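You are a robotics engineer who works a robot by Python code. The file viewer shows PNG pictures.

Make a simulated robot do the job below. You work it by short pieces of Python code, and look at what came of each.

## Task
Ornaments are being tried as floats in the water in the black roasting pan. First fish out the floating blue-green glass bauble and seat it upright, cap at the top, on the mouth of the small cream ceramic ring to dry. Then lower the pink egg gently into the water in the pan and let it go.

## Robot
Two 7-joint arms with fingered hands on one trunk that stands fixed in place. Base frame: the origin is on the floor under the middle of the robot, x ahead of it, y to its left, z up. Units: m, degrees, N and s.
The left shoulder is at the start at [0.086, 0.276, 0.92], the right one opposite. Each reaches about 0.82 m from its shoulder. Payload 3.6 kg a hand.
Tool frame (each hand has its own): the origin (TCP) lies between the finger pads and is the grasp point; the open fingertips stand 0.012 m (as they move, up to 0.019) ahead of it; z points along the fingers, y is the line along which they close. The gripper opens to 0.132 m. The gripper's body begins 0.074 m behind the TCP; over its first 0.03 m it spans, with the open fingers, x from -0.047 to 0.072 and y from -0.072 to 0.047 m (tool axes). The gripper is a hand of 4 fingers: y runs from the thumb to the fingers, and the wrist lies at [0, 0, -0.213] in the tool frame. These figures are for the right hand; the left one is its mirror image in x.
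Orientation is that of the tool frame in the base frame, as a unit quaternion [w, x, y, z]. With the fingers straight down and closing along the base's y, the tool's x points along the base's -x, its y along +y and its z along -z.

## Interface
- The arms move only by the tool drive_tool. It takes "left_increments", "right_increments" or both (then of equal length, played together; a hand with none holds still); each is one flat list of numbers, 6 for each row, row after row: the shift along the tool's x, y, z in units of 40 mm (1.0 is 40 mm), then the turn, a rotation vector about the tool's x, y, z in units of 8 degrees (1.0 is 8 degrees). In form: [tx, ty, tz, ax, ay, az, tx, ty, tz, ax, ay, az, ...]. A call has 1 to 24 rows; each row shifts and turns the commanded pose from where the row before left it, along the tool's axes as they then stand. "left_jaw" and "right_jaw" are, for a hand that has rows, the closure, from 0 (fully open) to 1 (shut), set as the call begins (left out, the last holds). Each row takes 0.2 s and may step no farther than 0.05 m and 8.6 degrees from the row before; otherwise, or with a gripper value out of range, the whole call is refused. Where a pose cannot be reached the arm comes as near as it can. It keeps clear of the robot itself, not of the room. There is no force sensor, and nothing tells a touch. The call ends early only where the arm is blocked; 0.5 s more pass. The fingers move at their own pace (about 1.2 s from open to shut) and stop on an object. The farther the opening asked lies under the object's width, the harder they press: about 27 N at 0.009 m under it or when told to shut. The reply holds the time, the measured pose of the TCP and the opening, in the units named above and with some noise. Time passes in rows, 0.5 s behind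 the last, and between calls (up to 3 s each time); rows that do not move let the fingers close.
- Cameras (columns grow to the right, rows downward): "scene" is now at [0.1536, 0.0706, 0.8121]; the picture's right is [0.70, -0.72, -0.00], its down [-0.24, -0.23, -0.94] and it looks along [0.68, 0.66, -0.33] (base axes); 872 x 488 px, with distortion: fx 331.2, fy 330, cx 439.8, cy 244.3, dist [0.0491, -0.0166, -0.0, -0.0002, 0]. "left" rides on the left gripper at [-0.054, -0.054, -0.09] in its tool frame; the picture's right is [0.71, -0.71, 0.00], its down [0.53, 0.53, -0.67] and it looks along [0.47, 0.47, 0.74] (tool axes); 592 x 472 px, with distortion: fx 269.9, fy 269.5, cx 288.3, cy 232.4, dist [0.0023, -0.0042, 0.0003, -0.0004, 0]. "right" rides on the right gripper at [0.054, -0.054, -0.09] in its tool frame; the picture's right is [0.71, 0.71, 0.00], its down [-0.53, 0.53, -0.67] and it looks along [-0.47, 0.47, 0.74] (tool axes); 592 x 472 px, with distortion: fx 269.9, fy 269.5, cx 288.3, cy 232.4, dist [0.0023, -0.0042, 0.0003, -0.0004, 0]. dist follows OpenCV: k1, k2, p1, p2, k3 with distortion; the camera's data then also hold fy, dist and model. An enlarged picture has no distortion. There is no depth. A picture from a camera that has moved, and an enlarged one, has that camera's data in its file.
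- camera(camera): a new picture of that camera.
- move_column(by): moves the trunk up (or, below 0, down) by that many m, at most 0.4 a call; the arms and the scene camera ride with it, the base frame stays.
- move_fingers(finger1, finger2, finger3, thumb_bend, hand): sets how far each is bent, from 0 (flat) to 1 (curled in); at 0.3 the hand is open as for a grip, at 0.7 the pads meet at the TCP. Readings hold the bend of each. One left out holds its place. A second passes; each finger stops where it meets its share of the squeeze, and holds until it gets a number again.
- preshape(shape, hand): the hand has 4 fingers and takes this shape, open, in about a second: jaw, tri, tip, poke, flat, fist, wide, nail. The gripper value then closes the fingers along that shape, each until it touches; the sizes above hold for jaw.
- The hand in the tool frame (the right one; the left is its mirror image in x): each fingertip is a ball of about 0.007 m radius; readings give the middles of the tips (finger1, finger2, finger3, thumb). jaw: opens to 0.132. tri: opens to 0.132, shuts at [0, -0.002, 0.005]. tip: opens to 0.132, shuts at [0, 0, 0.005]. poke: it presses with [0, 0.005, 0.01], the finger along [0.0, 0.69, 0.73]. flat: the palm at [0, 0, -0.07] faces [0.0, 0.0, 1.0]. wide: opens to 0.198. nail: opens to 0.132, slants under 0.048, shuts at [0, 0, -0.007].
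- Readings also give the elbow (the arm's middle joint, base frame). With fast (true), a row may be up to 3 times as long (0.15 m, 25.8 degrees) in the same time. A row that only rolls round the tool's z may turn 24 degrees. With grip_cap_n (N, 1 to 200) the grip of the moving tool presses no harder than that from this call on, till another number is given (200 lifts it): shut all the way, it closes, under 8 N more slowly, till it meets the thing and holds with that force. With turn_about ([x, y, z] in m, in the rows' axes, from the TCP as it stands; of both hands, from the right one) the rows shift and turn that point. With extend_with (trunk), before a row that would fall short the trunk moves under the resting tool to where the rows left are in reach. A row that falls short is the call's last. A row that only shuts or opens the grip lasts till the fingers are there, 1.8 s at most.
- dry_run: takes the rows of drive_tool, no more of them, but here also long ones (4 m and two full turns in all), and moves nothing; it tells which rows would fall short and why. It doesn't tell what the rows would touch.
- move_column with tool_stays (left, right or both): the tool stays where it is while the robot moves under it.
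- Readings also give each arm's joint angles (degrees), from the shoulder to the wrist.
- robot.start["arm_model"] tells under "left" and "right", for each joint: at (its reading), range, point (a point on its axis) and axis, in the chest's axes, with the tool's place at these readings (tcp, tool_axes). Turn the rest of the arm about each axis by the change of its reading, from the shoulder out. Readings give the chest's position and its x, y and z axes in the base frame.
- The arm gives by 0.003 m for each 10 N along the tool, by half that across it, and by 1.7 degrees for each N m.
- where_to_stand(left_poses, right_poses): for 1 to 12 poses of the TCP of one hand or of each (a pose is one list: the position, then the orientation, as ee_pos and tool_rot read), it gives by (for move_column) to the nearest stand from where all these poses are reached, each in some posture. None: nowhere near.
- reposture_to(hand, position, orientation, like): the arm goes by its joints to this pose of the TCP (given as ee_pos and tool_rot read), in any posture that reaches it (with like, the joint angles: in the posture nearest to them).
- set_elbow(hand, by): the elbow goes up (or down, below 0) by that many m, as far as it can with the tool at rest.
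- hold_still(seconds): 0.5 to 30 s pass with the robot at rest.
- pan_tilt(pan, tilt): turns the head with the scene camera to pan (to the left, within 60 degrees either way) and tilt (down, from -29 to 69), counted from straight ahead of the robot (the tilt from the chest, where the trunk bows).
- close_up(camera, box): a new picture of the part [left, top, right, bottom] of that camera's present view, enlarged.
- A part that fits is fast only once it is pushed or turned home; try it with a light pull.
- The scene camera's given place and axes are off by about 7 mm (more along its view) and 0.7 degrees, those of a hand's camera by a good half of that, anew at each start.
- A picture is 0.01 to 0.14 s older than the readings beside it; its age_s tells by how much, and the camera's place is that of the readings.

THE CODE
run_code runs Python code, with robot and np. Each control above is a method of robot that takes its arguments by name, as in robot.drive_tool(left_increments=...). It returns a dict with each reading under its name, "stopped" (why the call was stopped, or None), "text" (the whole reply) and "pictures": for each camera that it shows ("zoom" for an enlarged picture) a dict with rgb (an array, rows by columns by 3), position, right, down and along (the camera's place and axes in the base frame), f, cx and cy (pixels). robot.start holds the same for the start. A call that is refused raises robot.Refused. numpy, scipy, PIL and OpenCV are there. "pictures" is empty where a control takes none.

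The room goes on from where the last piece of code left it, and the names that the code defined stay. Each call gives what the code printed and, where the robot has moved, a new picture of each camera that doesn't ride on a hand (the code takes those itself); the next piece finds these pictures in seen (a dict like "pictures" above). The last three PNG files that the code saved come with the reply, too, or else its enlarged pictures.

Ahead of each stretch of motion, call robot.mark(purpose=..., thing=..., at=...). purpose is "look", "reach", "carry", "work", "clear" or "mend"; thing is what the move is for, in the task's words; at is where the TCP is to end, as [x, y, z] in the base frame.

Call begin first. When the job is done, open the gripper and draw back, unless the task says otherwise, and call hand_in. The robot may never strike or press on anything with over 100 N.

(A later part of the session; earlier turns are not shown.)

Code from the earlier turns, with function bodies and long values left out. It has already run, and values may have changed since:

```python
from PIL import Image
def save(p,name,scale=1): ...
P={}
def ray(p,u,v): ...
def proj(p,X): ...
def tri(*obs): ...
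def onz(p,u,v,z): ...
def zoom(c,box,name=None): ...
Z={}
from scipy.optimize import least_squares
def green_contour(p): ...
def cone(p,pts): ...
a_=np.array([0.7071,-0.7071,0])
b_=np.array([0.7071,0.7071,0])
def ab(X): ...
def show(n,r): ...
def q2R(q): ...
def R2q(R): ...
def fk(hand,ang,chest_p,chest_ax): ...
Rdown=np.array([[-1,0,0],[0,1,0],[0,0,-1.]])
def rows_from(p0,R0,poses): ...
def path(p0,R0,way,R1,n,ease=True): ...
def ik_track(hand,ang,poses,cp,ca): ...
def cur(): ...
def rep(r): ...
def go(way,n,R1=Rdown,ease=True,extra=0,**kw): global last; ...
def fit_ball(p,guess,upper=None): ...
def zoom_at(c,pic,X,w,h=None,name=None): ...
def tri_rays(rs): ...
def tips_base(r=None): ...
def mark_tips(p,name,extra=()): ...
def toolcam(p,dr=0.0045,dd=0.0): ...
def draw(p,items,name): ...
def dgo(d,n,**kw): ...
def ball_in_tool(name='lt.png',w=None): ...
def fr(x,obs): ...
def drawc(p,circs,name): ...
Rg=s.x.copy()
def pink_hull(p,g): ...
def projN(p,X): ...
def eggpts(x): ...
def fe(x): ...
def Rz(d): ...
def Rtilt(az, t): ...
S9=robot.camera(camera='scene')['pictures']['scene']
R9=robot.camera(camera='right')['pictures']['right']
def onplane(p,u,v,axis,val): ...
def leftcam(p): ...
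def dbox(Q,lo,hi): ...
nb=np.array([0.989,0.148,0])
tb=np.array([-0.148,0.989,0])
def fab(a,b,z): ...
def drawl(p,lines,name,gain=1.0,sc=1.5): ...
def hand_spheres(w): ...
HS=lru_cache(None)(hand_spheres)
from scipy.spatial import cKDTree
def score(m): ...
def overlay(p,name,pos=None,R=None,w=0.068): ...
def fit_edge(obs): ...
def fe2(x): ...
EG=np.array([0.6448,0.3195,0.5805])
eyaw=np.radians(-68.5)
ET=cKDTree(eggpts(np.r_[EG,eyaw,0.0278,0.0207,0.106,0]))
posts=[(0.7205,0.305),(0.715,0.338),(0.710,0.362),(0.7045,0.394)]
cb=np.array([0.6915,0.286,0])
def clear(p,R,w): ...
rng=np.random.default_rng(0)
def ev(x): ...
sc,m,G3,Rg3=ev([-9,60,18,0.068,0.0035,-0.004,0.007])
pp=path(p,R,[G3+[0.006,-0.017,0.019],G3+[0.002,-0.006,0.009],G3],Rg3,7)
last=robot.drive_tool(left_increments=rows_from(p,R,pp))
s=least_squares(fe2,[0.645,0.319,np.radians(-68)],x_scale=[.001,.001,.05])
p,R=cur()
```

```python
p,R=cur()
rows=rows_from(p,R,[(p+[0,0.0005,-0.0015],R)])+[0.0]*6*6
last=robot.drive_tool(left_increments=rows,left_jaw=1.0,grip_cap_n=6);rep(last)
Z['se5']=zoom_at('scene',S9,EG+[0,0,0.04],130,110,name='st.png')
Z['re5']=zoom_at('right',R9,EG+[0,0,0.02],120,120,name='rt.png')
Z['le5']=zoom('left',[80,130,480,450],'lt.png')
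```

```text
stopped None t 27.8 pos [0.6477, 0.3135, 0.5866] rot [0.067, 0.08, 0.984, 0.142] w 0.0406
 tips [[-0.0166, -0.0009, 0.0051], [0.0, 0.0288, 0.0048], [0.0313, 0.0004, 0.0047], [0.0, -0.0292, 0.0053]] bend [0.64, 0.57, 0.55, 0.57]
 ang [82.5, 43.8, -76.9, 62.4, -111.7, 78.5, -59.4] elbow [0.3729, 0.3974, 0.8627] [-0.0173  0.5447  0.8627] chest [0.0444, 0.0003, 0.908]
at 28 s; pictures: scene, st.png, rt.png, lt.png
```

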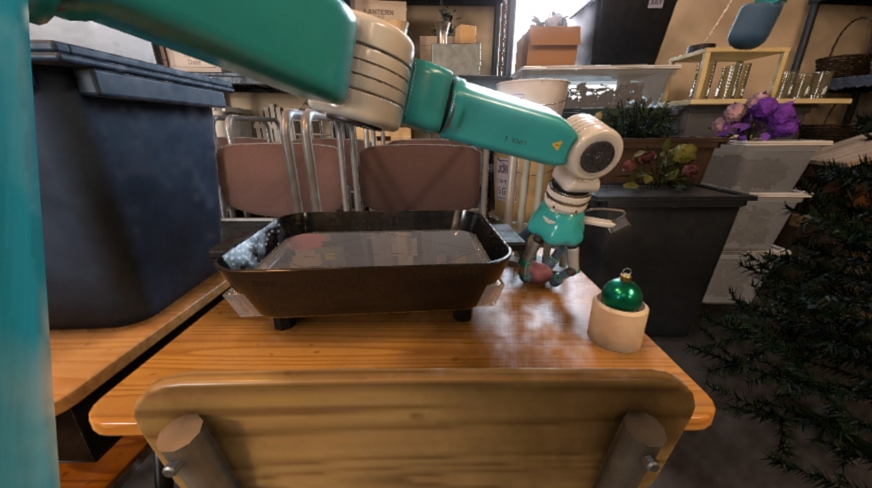

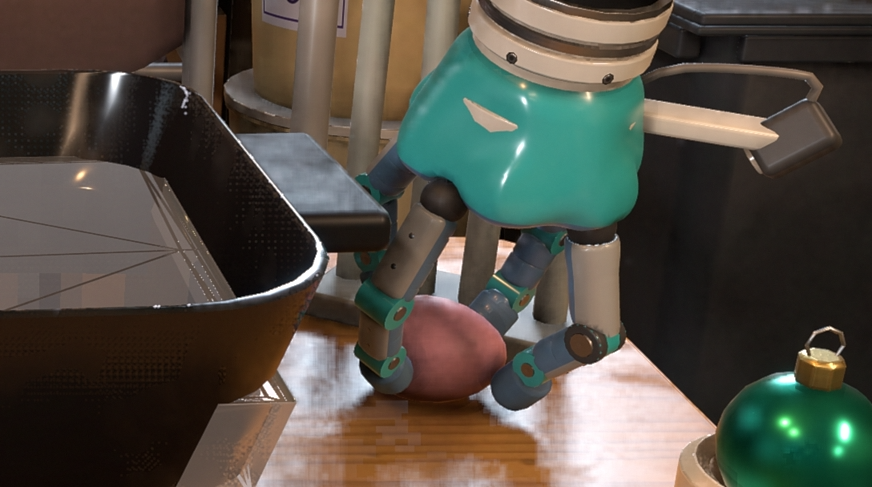

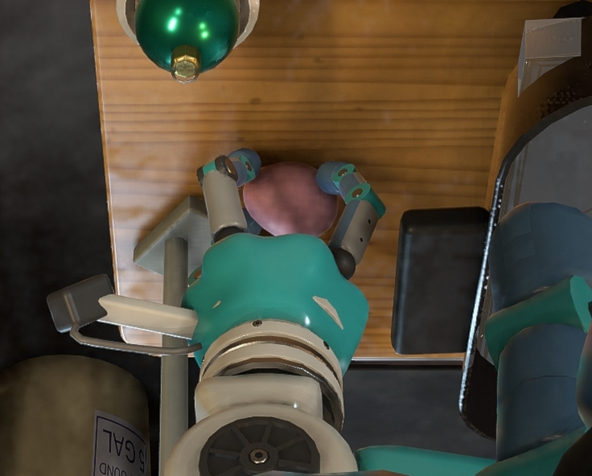

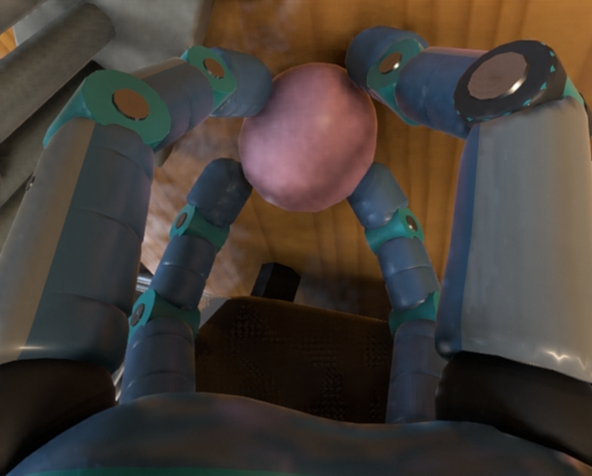

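```python
REL=fab(0.05,0.635,0.628);print(REL)
p,R=cur()
pp=path(p,R,[p+[0.002,-0.006,0.010],p+[0.006,-0.018,0.024],p+[0.006,-0.028,0.06]],R,6)
for q,Q in pp: print(q,{k:v for k,v in clear(q,Q,0.05).items() if k in('handle','posts','bauble')})
robot.mark(purpose='carry',thing='pink egg',at=[float(x) for x in REL])
last=robot.drive_tool(left_increments=rows_from(p,R,pp));rep(last)
Z['se6']=zoom_at('scene',S9,cur()[0],130,110,name='st.png')
Z['le6']=zoom('left',[80,130,480,450],'lt.png')
p,R=cur()
for Rrel in [Rz(-9)@Rdown,Rtilt(120,8)@Rz(-9)@Rdown]:
    pp=path(p,R,[p+[-0.01,-0.005,0.06],fab(0.17,0.635,0.745),fab(0.075,0.635,0.725),REL+[0,0,0.04],REL],Rrel,12)
    for (q,Q),(an,pts) in zip(pp,ik_track('left',last['left_joint angles'],pp,last['chest position'],last['chest axes'])):
        print(ab(q),an.round(0),'elbow',ab(pts[3]),{k:v for k,v in clear(q,Q,0.05).items() if k in('handle','posts')})
o,d=ray(Z['sp'],430,382);print([ab(o+d*t) for t in (0.40,0.42,0.44,0.46)])
```

```text
[0.4844 0.4137 0.628 ]
[0.6488 0.3101 0.5926] {'handle': 0.0111, 'posts': 0.0121, 'bauble': 0.0657}
[0.6515 0.3027 0.6019] {'handle': 0.0121, 'posts': 0.0134, 'bauble': 0.0617}
[0.6537 0.2942 0.6134] {'handle': 0.0147, 'posts': 0.0156, 'bauble': 0.0573}
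[0.6537 0.2889 0.627 ] {'handle': 0.0181, 'posts': 0.0189, 'bauble': 0.0554}
[0.6537 0.2861 0.6391] {'handle': 0.0215, 'posts': 0.0209, 'bauble': 0.0569}
[0.6537 0.2855 0.6466] {'handle': 0.0246, 'posts': 0.0213, 'bauble': 0.0593}
stopped None t 29.6 pos [0.6526, 0.2871, 0.6461] rot [0.067, 0.08, 0.984, 0.142] w 0.0407
 tips [[-0.0168, 0.0001, 0.005], [0.0001, 0.0266, 0.0042], [0.0314, -0.0003, 0.0049], [-0.0001, -0.0256, 0.0052]] bend [0.64, 0.58, 0.55, 0.57]
 ang [88.3, 43.6, -75.4, 64.3, -109.1, 85.1, -58.3] elbow [0.3799, 0.3844, 0.8945] [-0.0032  0.5404  0.8945] chest [0.0445, 0.0004, 0.908]
[0.2599 0.662  0.663 ] [  89.   44.  -75.   65. -108.   87.  -59.] elbow [-0.0051  0.5419  0.8987] {'handle': 0.0276, 'posts': 0.0232}
[0.2588 0.6582 0.6865] [  91.   46.  -73.   66. -106.   89.  -59.] elbow [-0.0089  0.5442  0.9103] {'handle': 0.0378, 'posts': 0.0267}
[0.254  0.6531 0.7084] [  92.   48.  -72.   68. -104.   91.  -59.] elbow [-0.0163  0.5475  0.9211] {'handle': 0.0457, 'posts': 0.0317}
[0.2308 0.6457 0.728 ] [  92.   53.  -70.   76. -101.   93.  -57.] elbow [-0.0429  0.5568  0.9311] {'handle': 0.0512, 'posts': 0.0421}
[0.1892 0.6377 0.7428] [ 90.  61. -68.  86. -97.  95. -55.] elbow [-0.0876  0.5665  0.9398] {'handle': 0.0625, 'posts': 0.0717}
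[0.1481 0.6336 0.7438] [ 87.  69. -66.  94. -94.  94. -55.] elbow [-0.1307  0.5697  0.9436] {'handle': 0.0628, 'posts': 0.0957}
[0.1039 0.6341 0.736 ] [ 83.  77. -65. 100. -92.  91. -57.] elbow [-0.1756  0.5668  0.9466] {'handle': 0.0562, 'posts': 0.1195}
[0.0734 0.635  0.7238] [ 79.  82. -64. 103. -90.  88. -59.] elbow [-0.2055  0.5612  0.9482] {'handle': 0.0459, 'posts': 0.1374}
[0.0555 0.635  0.6946] [ 75.  84. -65. 104. -89.  83. -61.] elbow [-0.2211  0.5578  0.9419] {'handle': 0.0242, 'posts': 0.1467}
[0.05   0.635  0.6644] [ 72.  84. -66. 103. -90.  79. -62.] elbow [-0.2236  0.5578  0.9314] {'handle': 0.0104, 'posts': 0.1485}
[0.05   0.635  0.6426] [ 70.  82. -67. 102. -91.  77. -63.] elbow [-0.2213  0.5588  0.9218] {'handle': 0.004, 'posts': 0.1473}
[0.05  0.635 0.628] [ 69.  81. -67. 101. -91.  75. -64.] elbow [-0.2194  0.5594  0.9151] {'handle': -0.0003, 'posts': 0.1466}
[0.2599 0.662  0.663 ] [  90.   44.  -75.   64. -108.   87.  -59.] elbow [-0.0039  0.5413  0.8988] {'handle': 0.0277, 'posts': 0.0232}
[0.2588 0.6582 0.6865] [  91.   45.  -74.   65. -106.   90.  -59.] elbow [-0.0058  0.5428  0.9105] {'handle': 0.0379, 'posts': 0.0267}
[0.254  0.6531 0.7084] [  93.   47.  -73.   67. -104.   92.  -59.] elbow [-0.0109  0.5453  0.9216] {'handle': 0.046, 'posts': 0.0317}
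[0.2308 0.6457 0.728 ] [  93.   52.  -71.   74. -101.   95.  -58.] elbow [-0.0349  0.5542  0.932 ] {'handle': 0.0519, 'posts': 0.0418}
[0.1892 0.6377 0.7428] [ 92.  60. -69.  84. -98.  97. -55.] elbow [-0.0767  0.5646  0.941 ] {'handle': 0.0612, 'posts': 0.0707}
[0.1481 0.6336 0.7438] [ 89.  67. -68.  92. -95.  97. -55.] elbow [-0.1168  0.5691  0.9446] {'handle': 0.0613, 'posts': 0.0948}
[0.1039 0.6341 0.736 ] [ 85.  74. -67.  98. -93.  96. -56.] elbow [-0.159   0.5685  0.9468] {'handle': 0.0542, 'posts': 0.1183}
[0.0734 0.635  0.7238] [ 82.  79. -67. 102. -92.  93. -58.] elbow [-0.1865  0.5651  0.9471] {'handle': 0.0435, 'posts': 0.1354}
[0.0555 0.635  0.6946] [ 78.  81. -68. 103. -92.  90. -59.] elbow [-0.2002  0.5631  0.9393] {'handle': 0.0226, 'posts': 0.1428}
[0.05   0.635  0.6644] [ 75.  80. -69. 102. -93.  86. -59.] elbow [-0.2011  0.5636  0.9278] {'handle': 0.0062, 'posts': 0.144}
[0.05   0.635  0.6426] [ 74.  78. -70. 100. -94.  84. -60.] elbow [-0.1975  0.5646  0.9178] {'handle': -0.0003, 'posts': 0.1425}
[0.05  0.635 0.628] [ 72.  77. -70.  99. -95.  83. -60.] elbow [-0.1947  0.5651  0.9109] {'handle': -0.0064, 'posts': 0.1405}
[array([-0.0183,  0.4956,  0.611 ]), array([-0.0221,  0.5125,  0.6009]), array([-0.026 ,  0.5293,  0.5909]), array([-0.0298,  0.5462,  0.5808])]
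at 30 s; pictures: scene, st.png, lt.png
```

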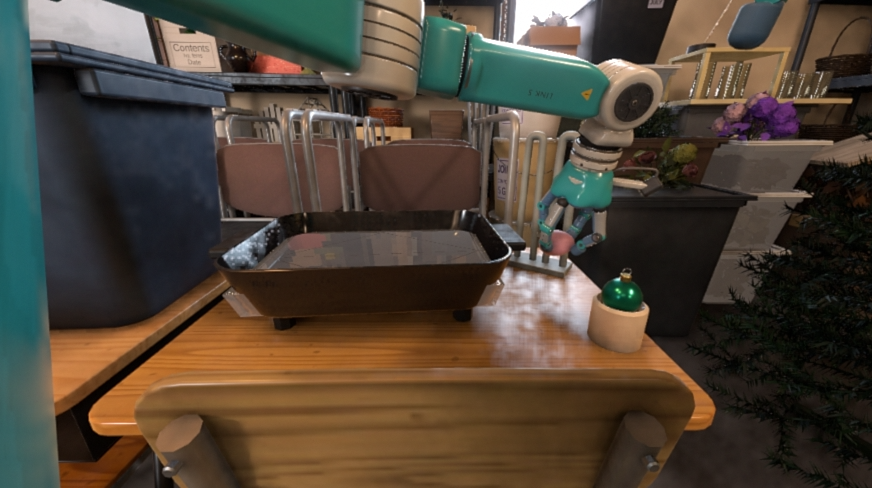

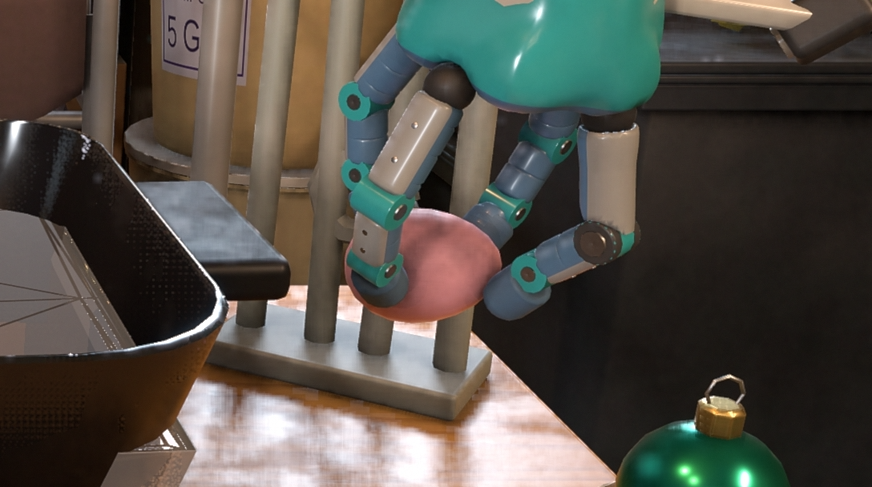

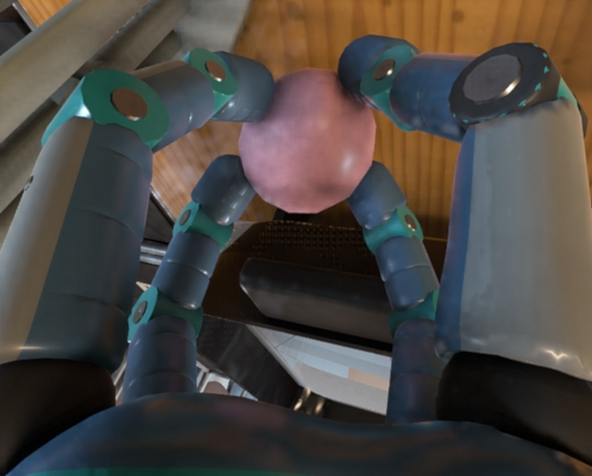

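```python
REL=fab(0.058,0.635,0.628);Rrel=Rtilt(125,8)@Rz(-9)@Rdown
robot.mark(purpose='carry',thing='pink egg',at=[float(x) for x in REL])
p,R=cur()
go([p+[-0.008,-0.004,0.06],fab(0.175,0.637,0.742),fab(0.085,0.635,0.725),REL+[0,0,0.055]],13,R1=Rrel)
Z['se7']=zoom_at('scene',S9,cur()[0],200,130,name='st.png')
Z['le7']=zoom('left',[20,20,580,460],'lt.png')
```

```text
stopped None t 32.7 pos [0.49, 0.4066, 0.6837] rot [-0.045, 0.075, 0.995, 0.054] w 0.04
 tips [[-0.0164, -0.0002, 0.0044], [0.0004, 0.0264, 0.0044], [0.0314, -0.0003, 0.0049], [0.0001, -0.0254, 0.0038]] bend [0.64, 0.58, 0.56, 0.57]
 ang [77.1, 78.6, -67.1, 99.0, -90.1, 90.3, -60.4] elbow [0.2646, 0.5373, 0.9334] [-0.1928  0.567   0.9334] chest [0.0443, 0.0003, 0.908]
at 33 s; pictures: scene, st.png, lt.png
```

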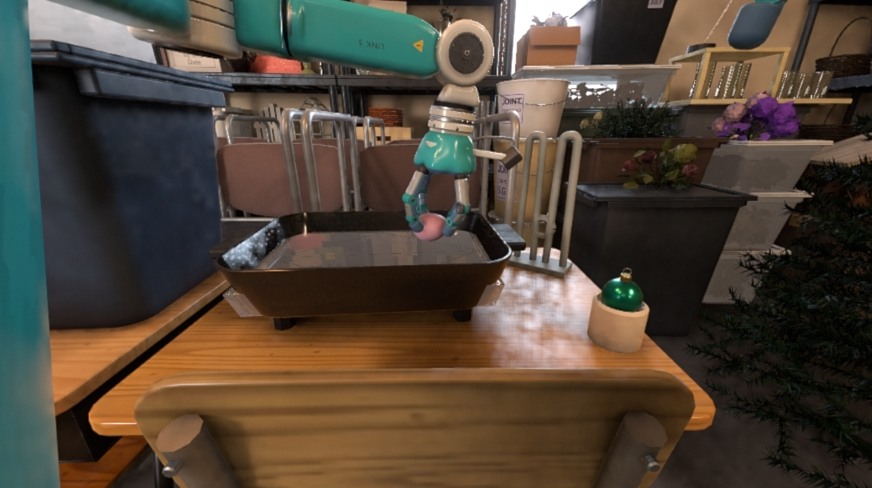

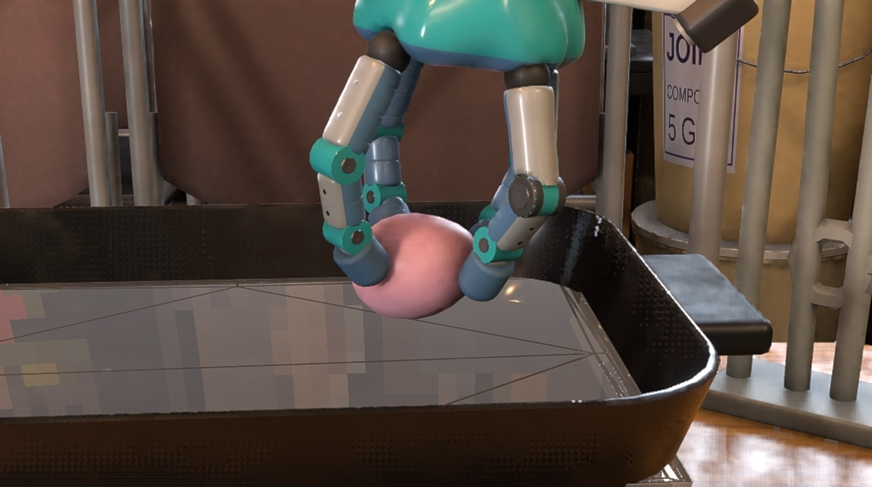

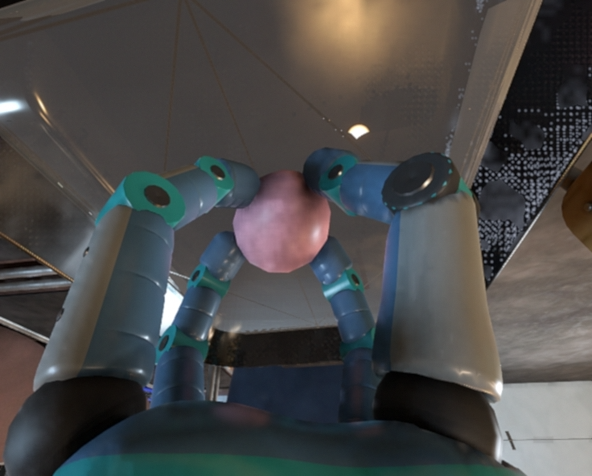

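```python
dgo([[0,0,-0.054]],9,R1=cur()[1])
Z['se8']=zoom_at('scene',S9,cur()[0]+[0,0,0.03],200,130,name='st.png')
Z['le8']=zoom('left',[80,100,480,420],'lt.png')
```

```text
stopped None t 34.8 pos [0.4894, 0.4064, 0.6293] rot [-0.045, 0.075, 0.995, 0.054] w 0.0402
 tips [[-0.016, -0.0001, 0.003], [-0.0001, 0.027, 0.0038], [0.0314, -0.0003, 0.0049], [0.0001, -0.0254, 0.0038]] bend [0.65, 0.58, 0.55, 0.57]
 ang [72.4, 75.4, -69.0, 97.1, -94.3, 84.8, -60.1] elbow [0.269, 0.5313, 0.9075] [-0.1855  0.5659  0.9075] chest [0.0444, 0.0003, 0.908]
at 35 s; pictures: scene, st.png, lt.png
```

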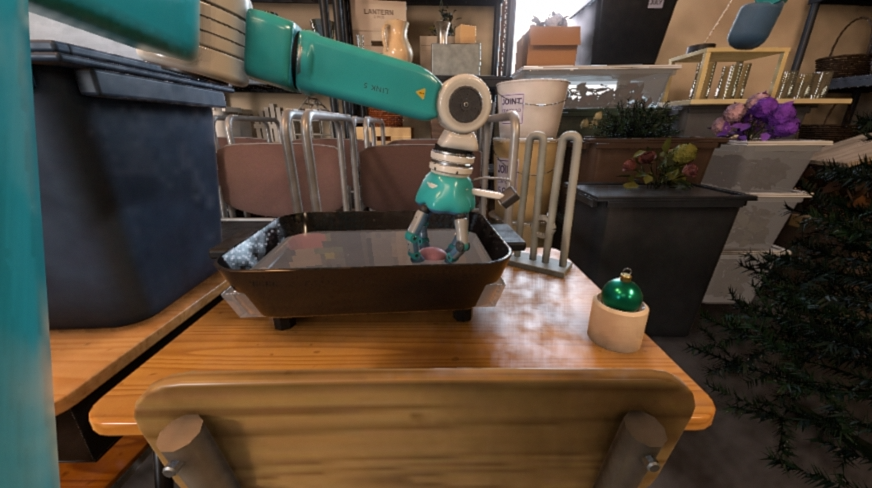

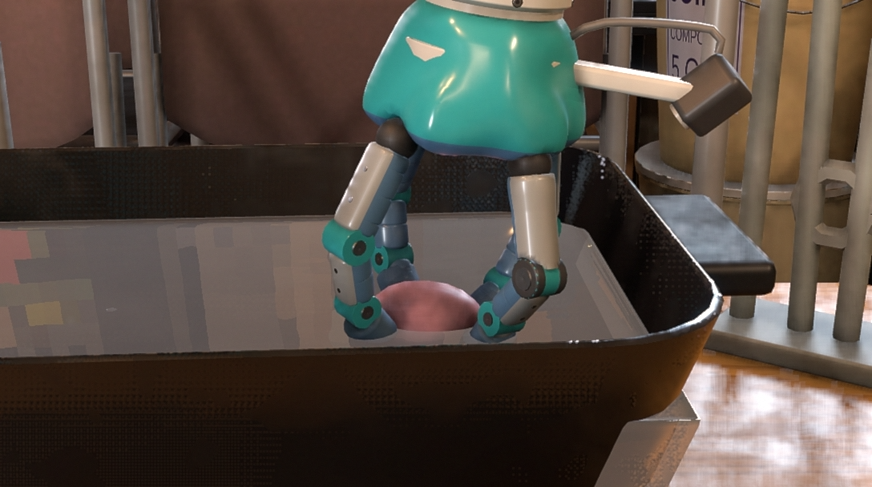

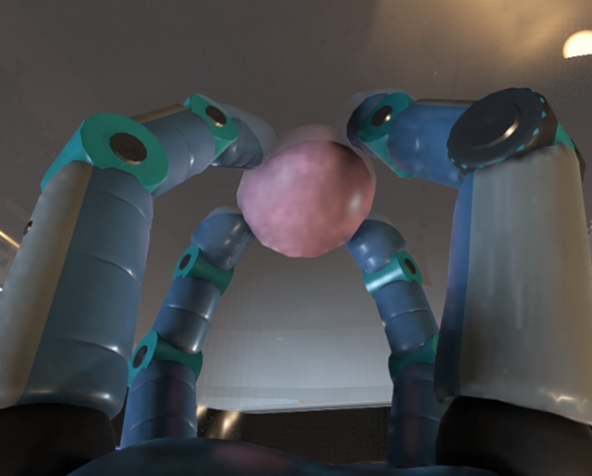

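```python
robot.mark(purpose='clear',thing='pink egg',at=[0.47,0.37,0.80])
last=robot.drive_tool(left_increments=[0.0]*6,left_jaw=0.36);rep(last)
Z['se8']=zoom_at('scene',S9,cur()[0]+[0,0,0.03],200,130,name='st.png')
Z['le8']=zoom('left',[80,100,480,420],'lt.png')
```

```text
stopped None t 35.8 pos [0.4893, 0.4066, 0.6295] rot [-0.045, 0.075, 0.995, 0.054] w 0.0839
 tips [[-0.0479, 0.0005, 0.0063], [0.0004, 0.0485, 0.005], [0.0484, 0.0005, 0.0055], [-0.0002, -0.0493, 0.0056]] bend [0.45, 0.45, 0.45, 0.45]
 ang [72.4, 75.4, -69.0, 97.1, -94.3, 84.9, -60.1] elbow [0.269, 0.5313, 0.9075] [-0.1855  0.5659  0.9075] chest [0.0443, 0.0003, 0.908]
at 37 s; pictures: scene, st.png, lt.png
```

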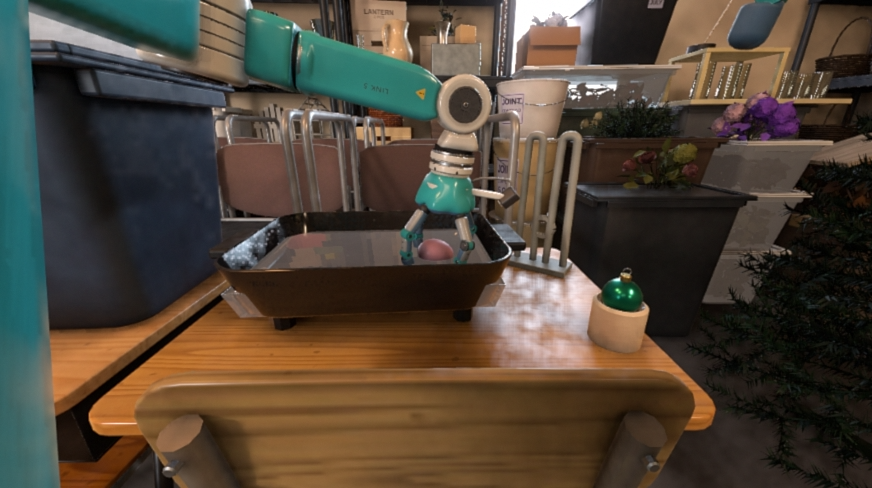

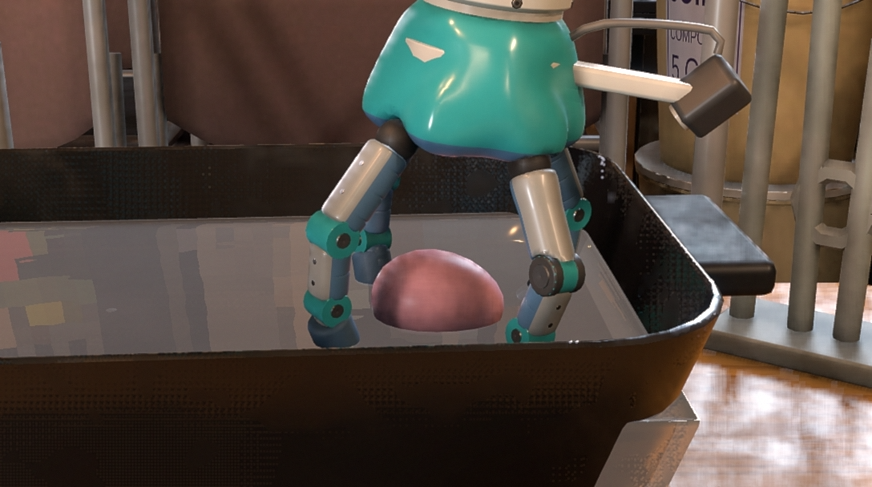

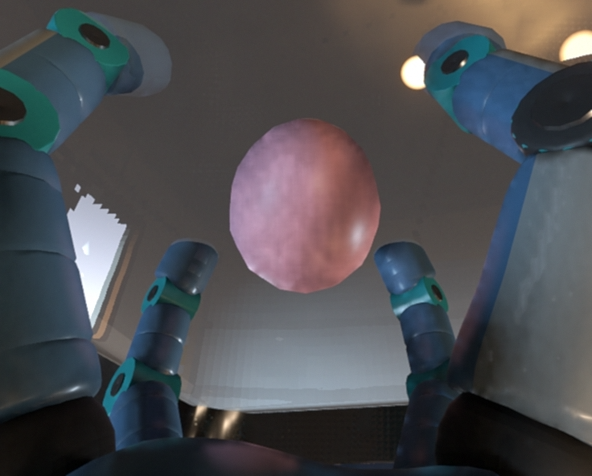

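```python
p,R=cur()
robot.mark(purpose='clear',thing='pink egg',at=[float(p[0]+0.002),float(p[1]-0.012),0.80])
go([p+[0.001,-0.002,0.05],[p[0]+0.002,p[1]-0.012,0.80]],10,R1=R)
Sf=robot.camera(camera='scene')['pictures']['scene']
Z['f1']=zoom('scene',[200,170,680,370],'st.png')
Z['f2']=zoom_at('scene',Sf,[0.568,0.165,0.61],120,100,name='sb.png')
Z['f3']=zoom_at('right',R9,[0.60,0.22,0.60],160,160,name='rt.png')
```

```text
stopped None t 39.4 pos [0.4929, 0.3939, 0.7993] rot [-0.045, 0.075, 0.995, 0.055] w 0.0841
 tips [[-0.0479, 0.0005, 0.0063], [0.0004, 0.0485, 0.005], [0.0484, 0.0005, 0.0055], [-0.0002, -0.0493, 0.0056]] bend [0.45, 0.45, 0.44, 0.45]
 ang [87.9, 79.3, -60.7, 96.8, -83.0, 105.4, -60.1] elbow [0.2673, 0.525, 0.9693] [-0.1822  0.5602  0.9693] chest [0.0443, 0.0003, 0.908]
at 39 s; pictures: scene, st.png, sb.png, rt.png
```

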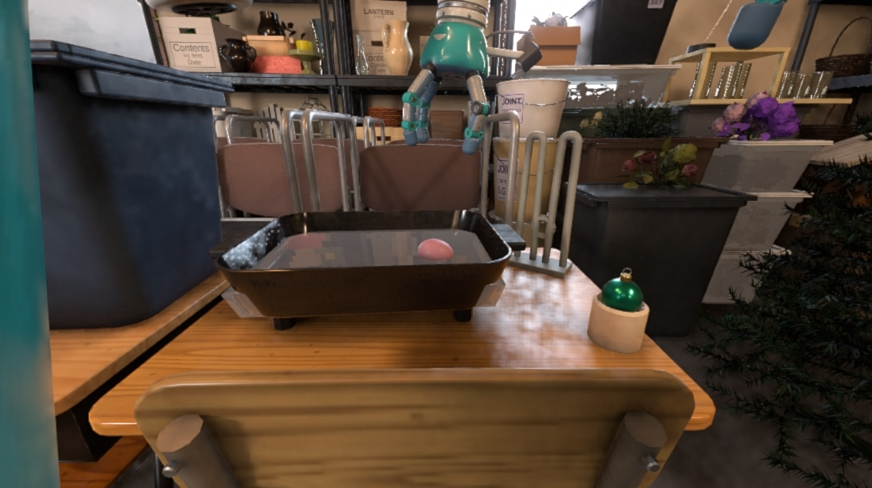

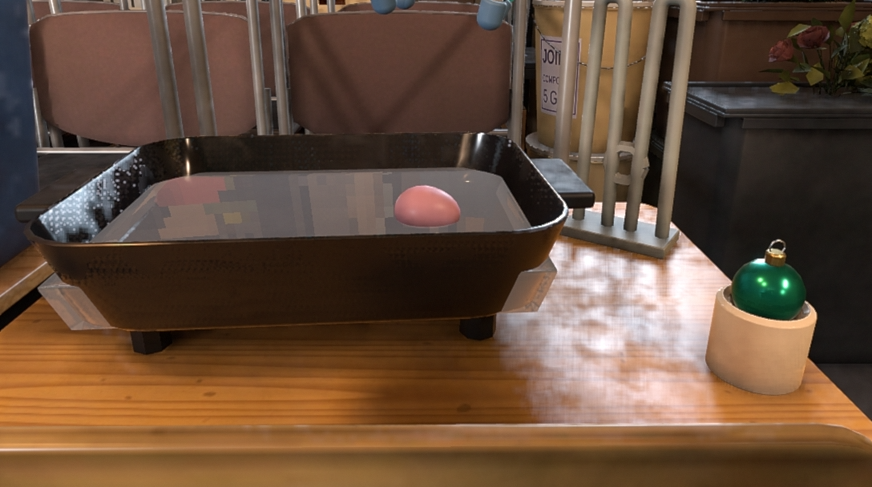

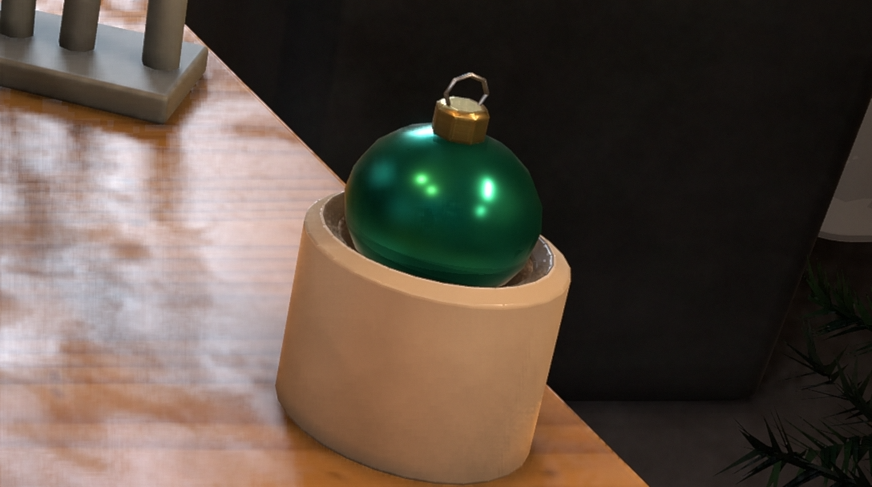

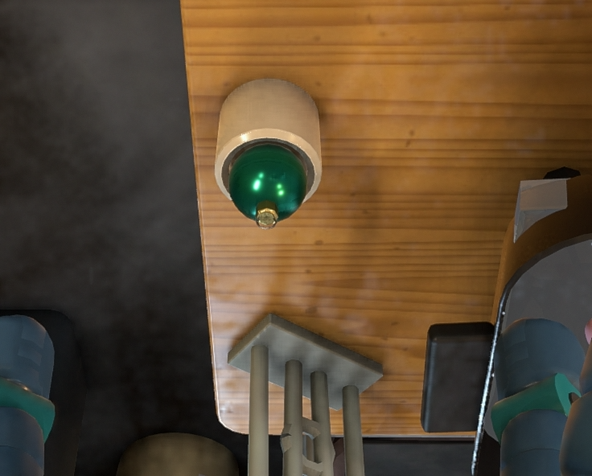

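```python
Z['f4']=zoom_at('right',R9,[0.568,0.165,0.615],70,70,name='rt.png')
bs=cone(Z['f2'],np.array([(344,198),(352,168),(380,138),(412,125),(505,148),(530,178),(542,215),(537,245)],float))
br=fit_ball(Z['f4'],[0.568,0.166,0.617])
Bp,e=tri_rays([(Z['f2']['position'],bs[0]),(Z['f4']['position'],br[0])])
capp,e2=tri((Z['f2'],463,106),(Z['f3'],267,218));v=capp-Bp
print('centre',Bp,'cap',capp,'tilt',np.degrees(np.arccos(v[2]/np.linalg.norm(v))),'off ring axis',np.linalg.norm(Bp[:2]-Rg[:2]))
print('stand corner',tri((Z['f2'],166,98),(Z['f3'],272,321)))
Image.blend(Image.fromarray(P['scene']['rgb']),Image.fromarray(Sf['rgb']),0.5).resize((1744,976),Image.LANCZOS).save('blend.png')
```

```text
centre [0.5704 0.1669 0.6173] cap [0.5689 0.166  0.647 ] tilt 3.246369545509076 off ring axis 0.0022591634422257857
stand corner (array([0.6897, 0.2878, 0.5715]), [0.0021, 0.0021])
at 39 s; pictures: rt.png, blend.png
```

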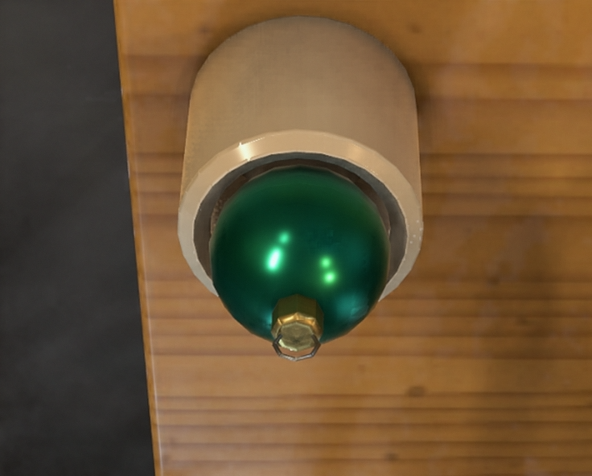

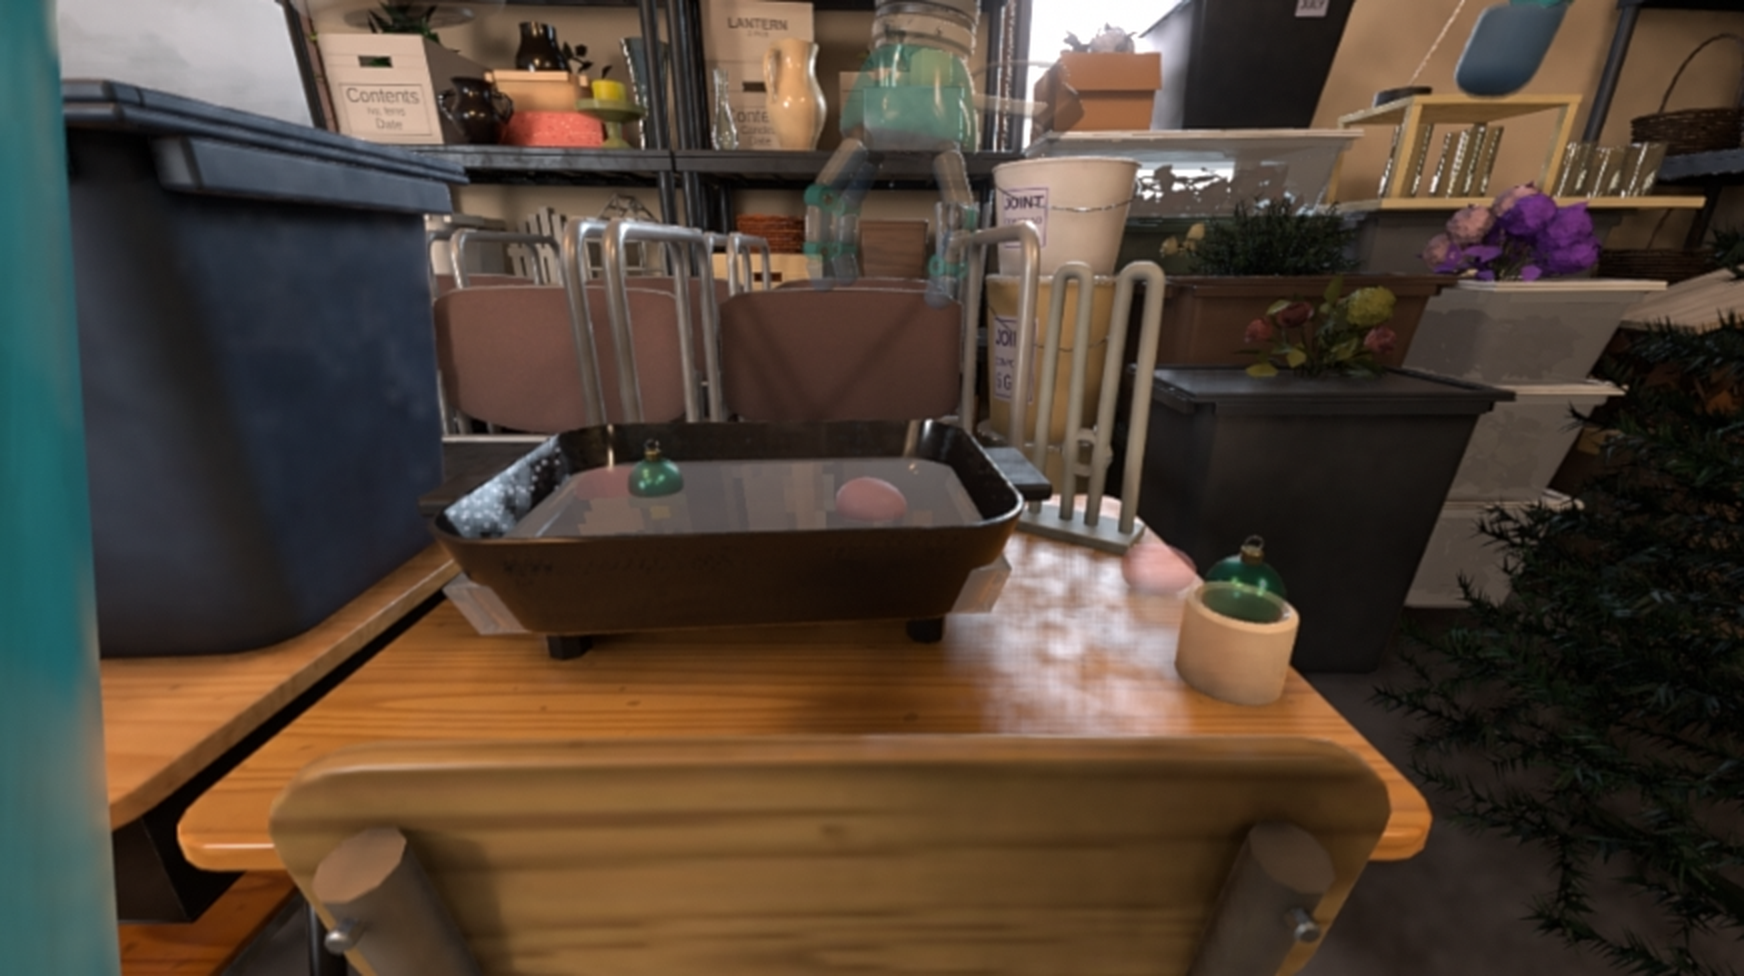

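Request:
hand_in()

```text
Handed in.
```

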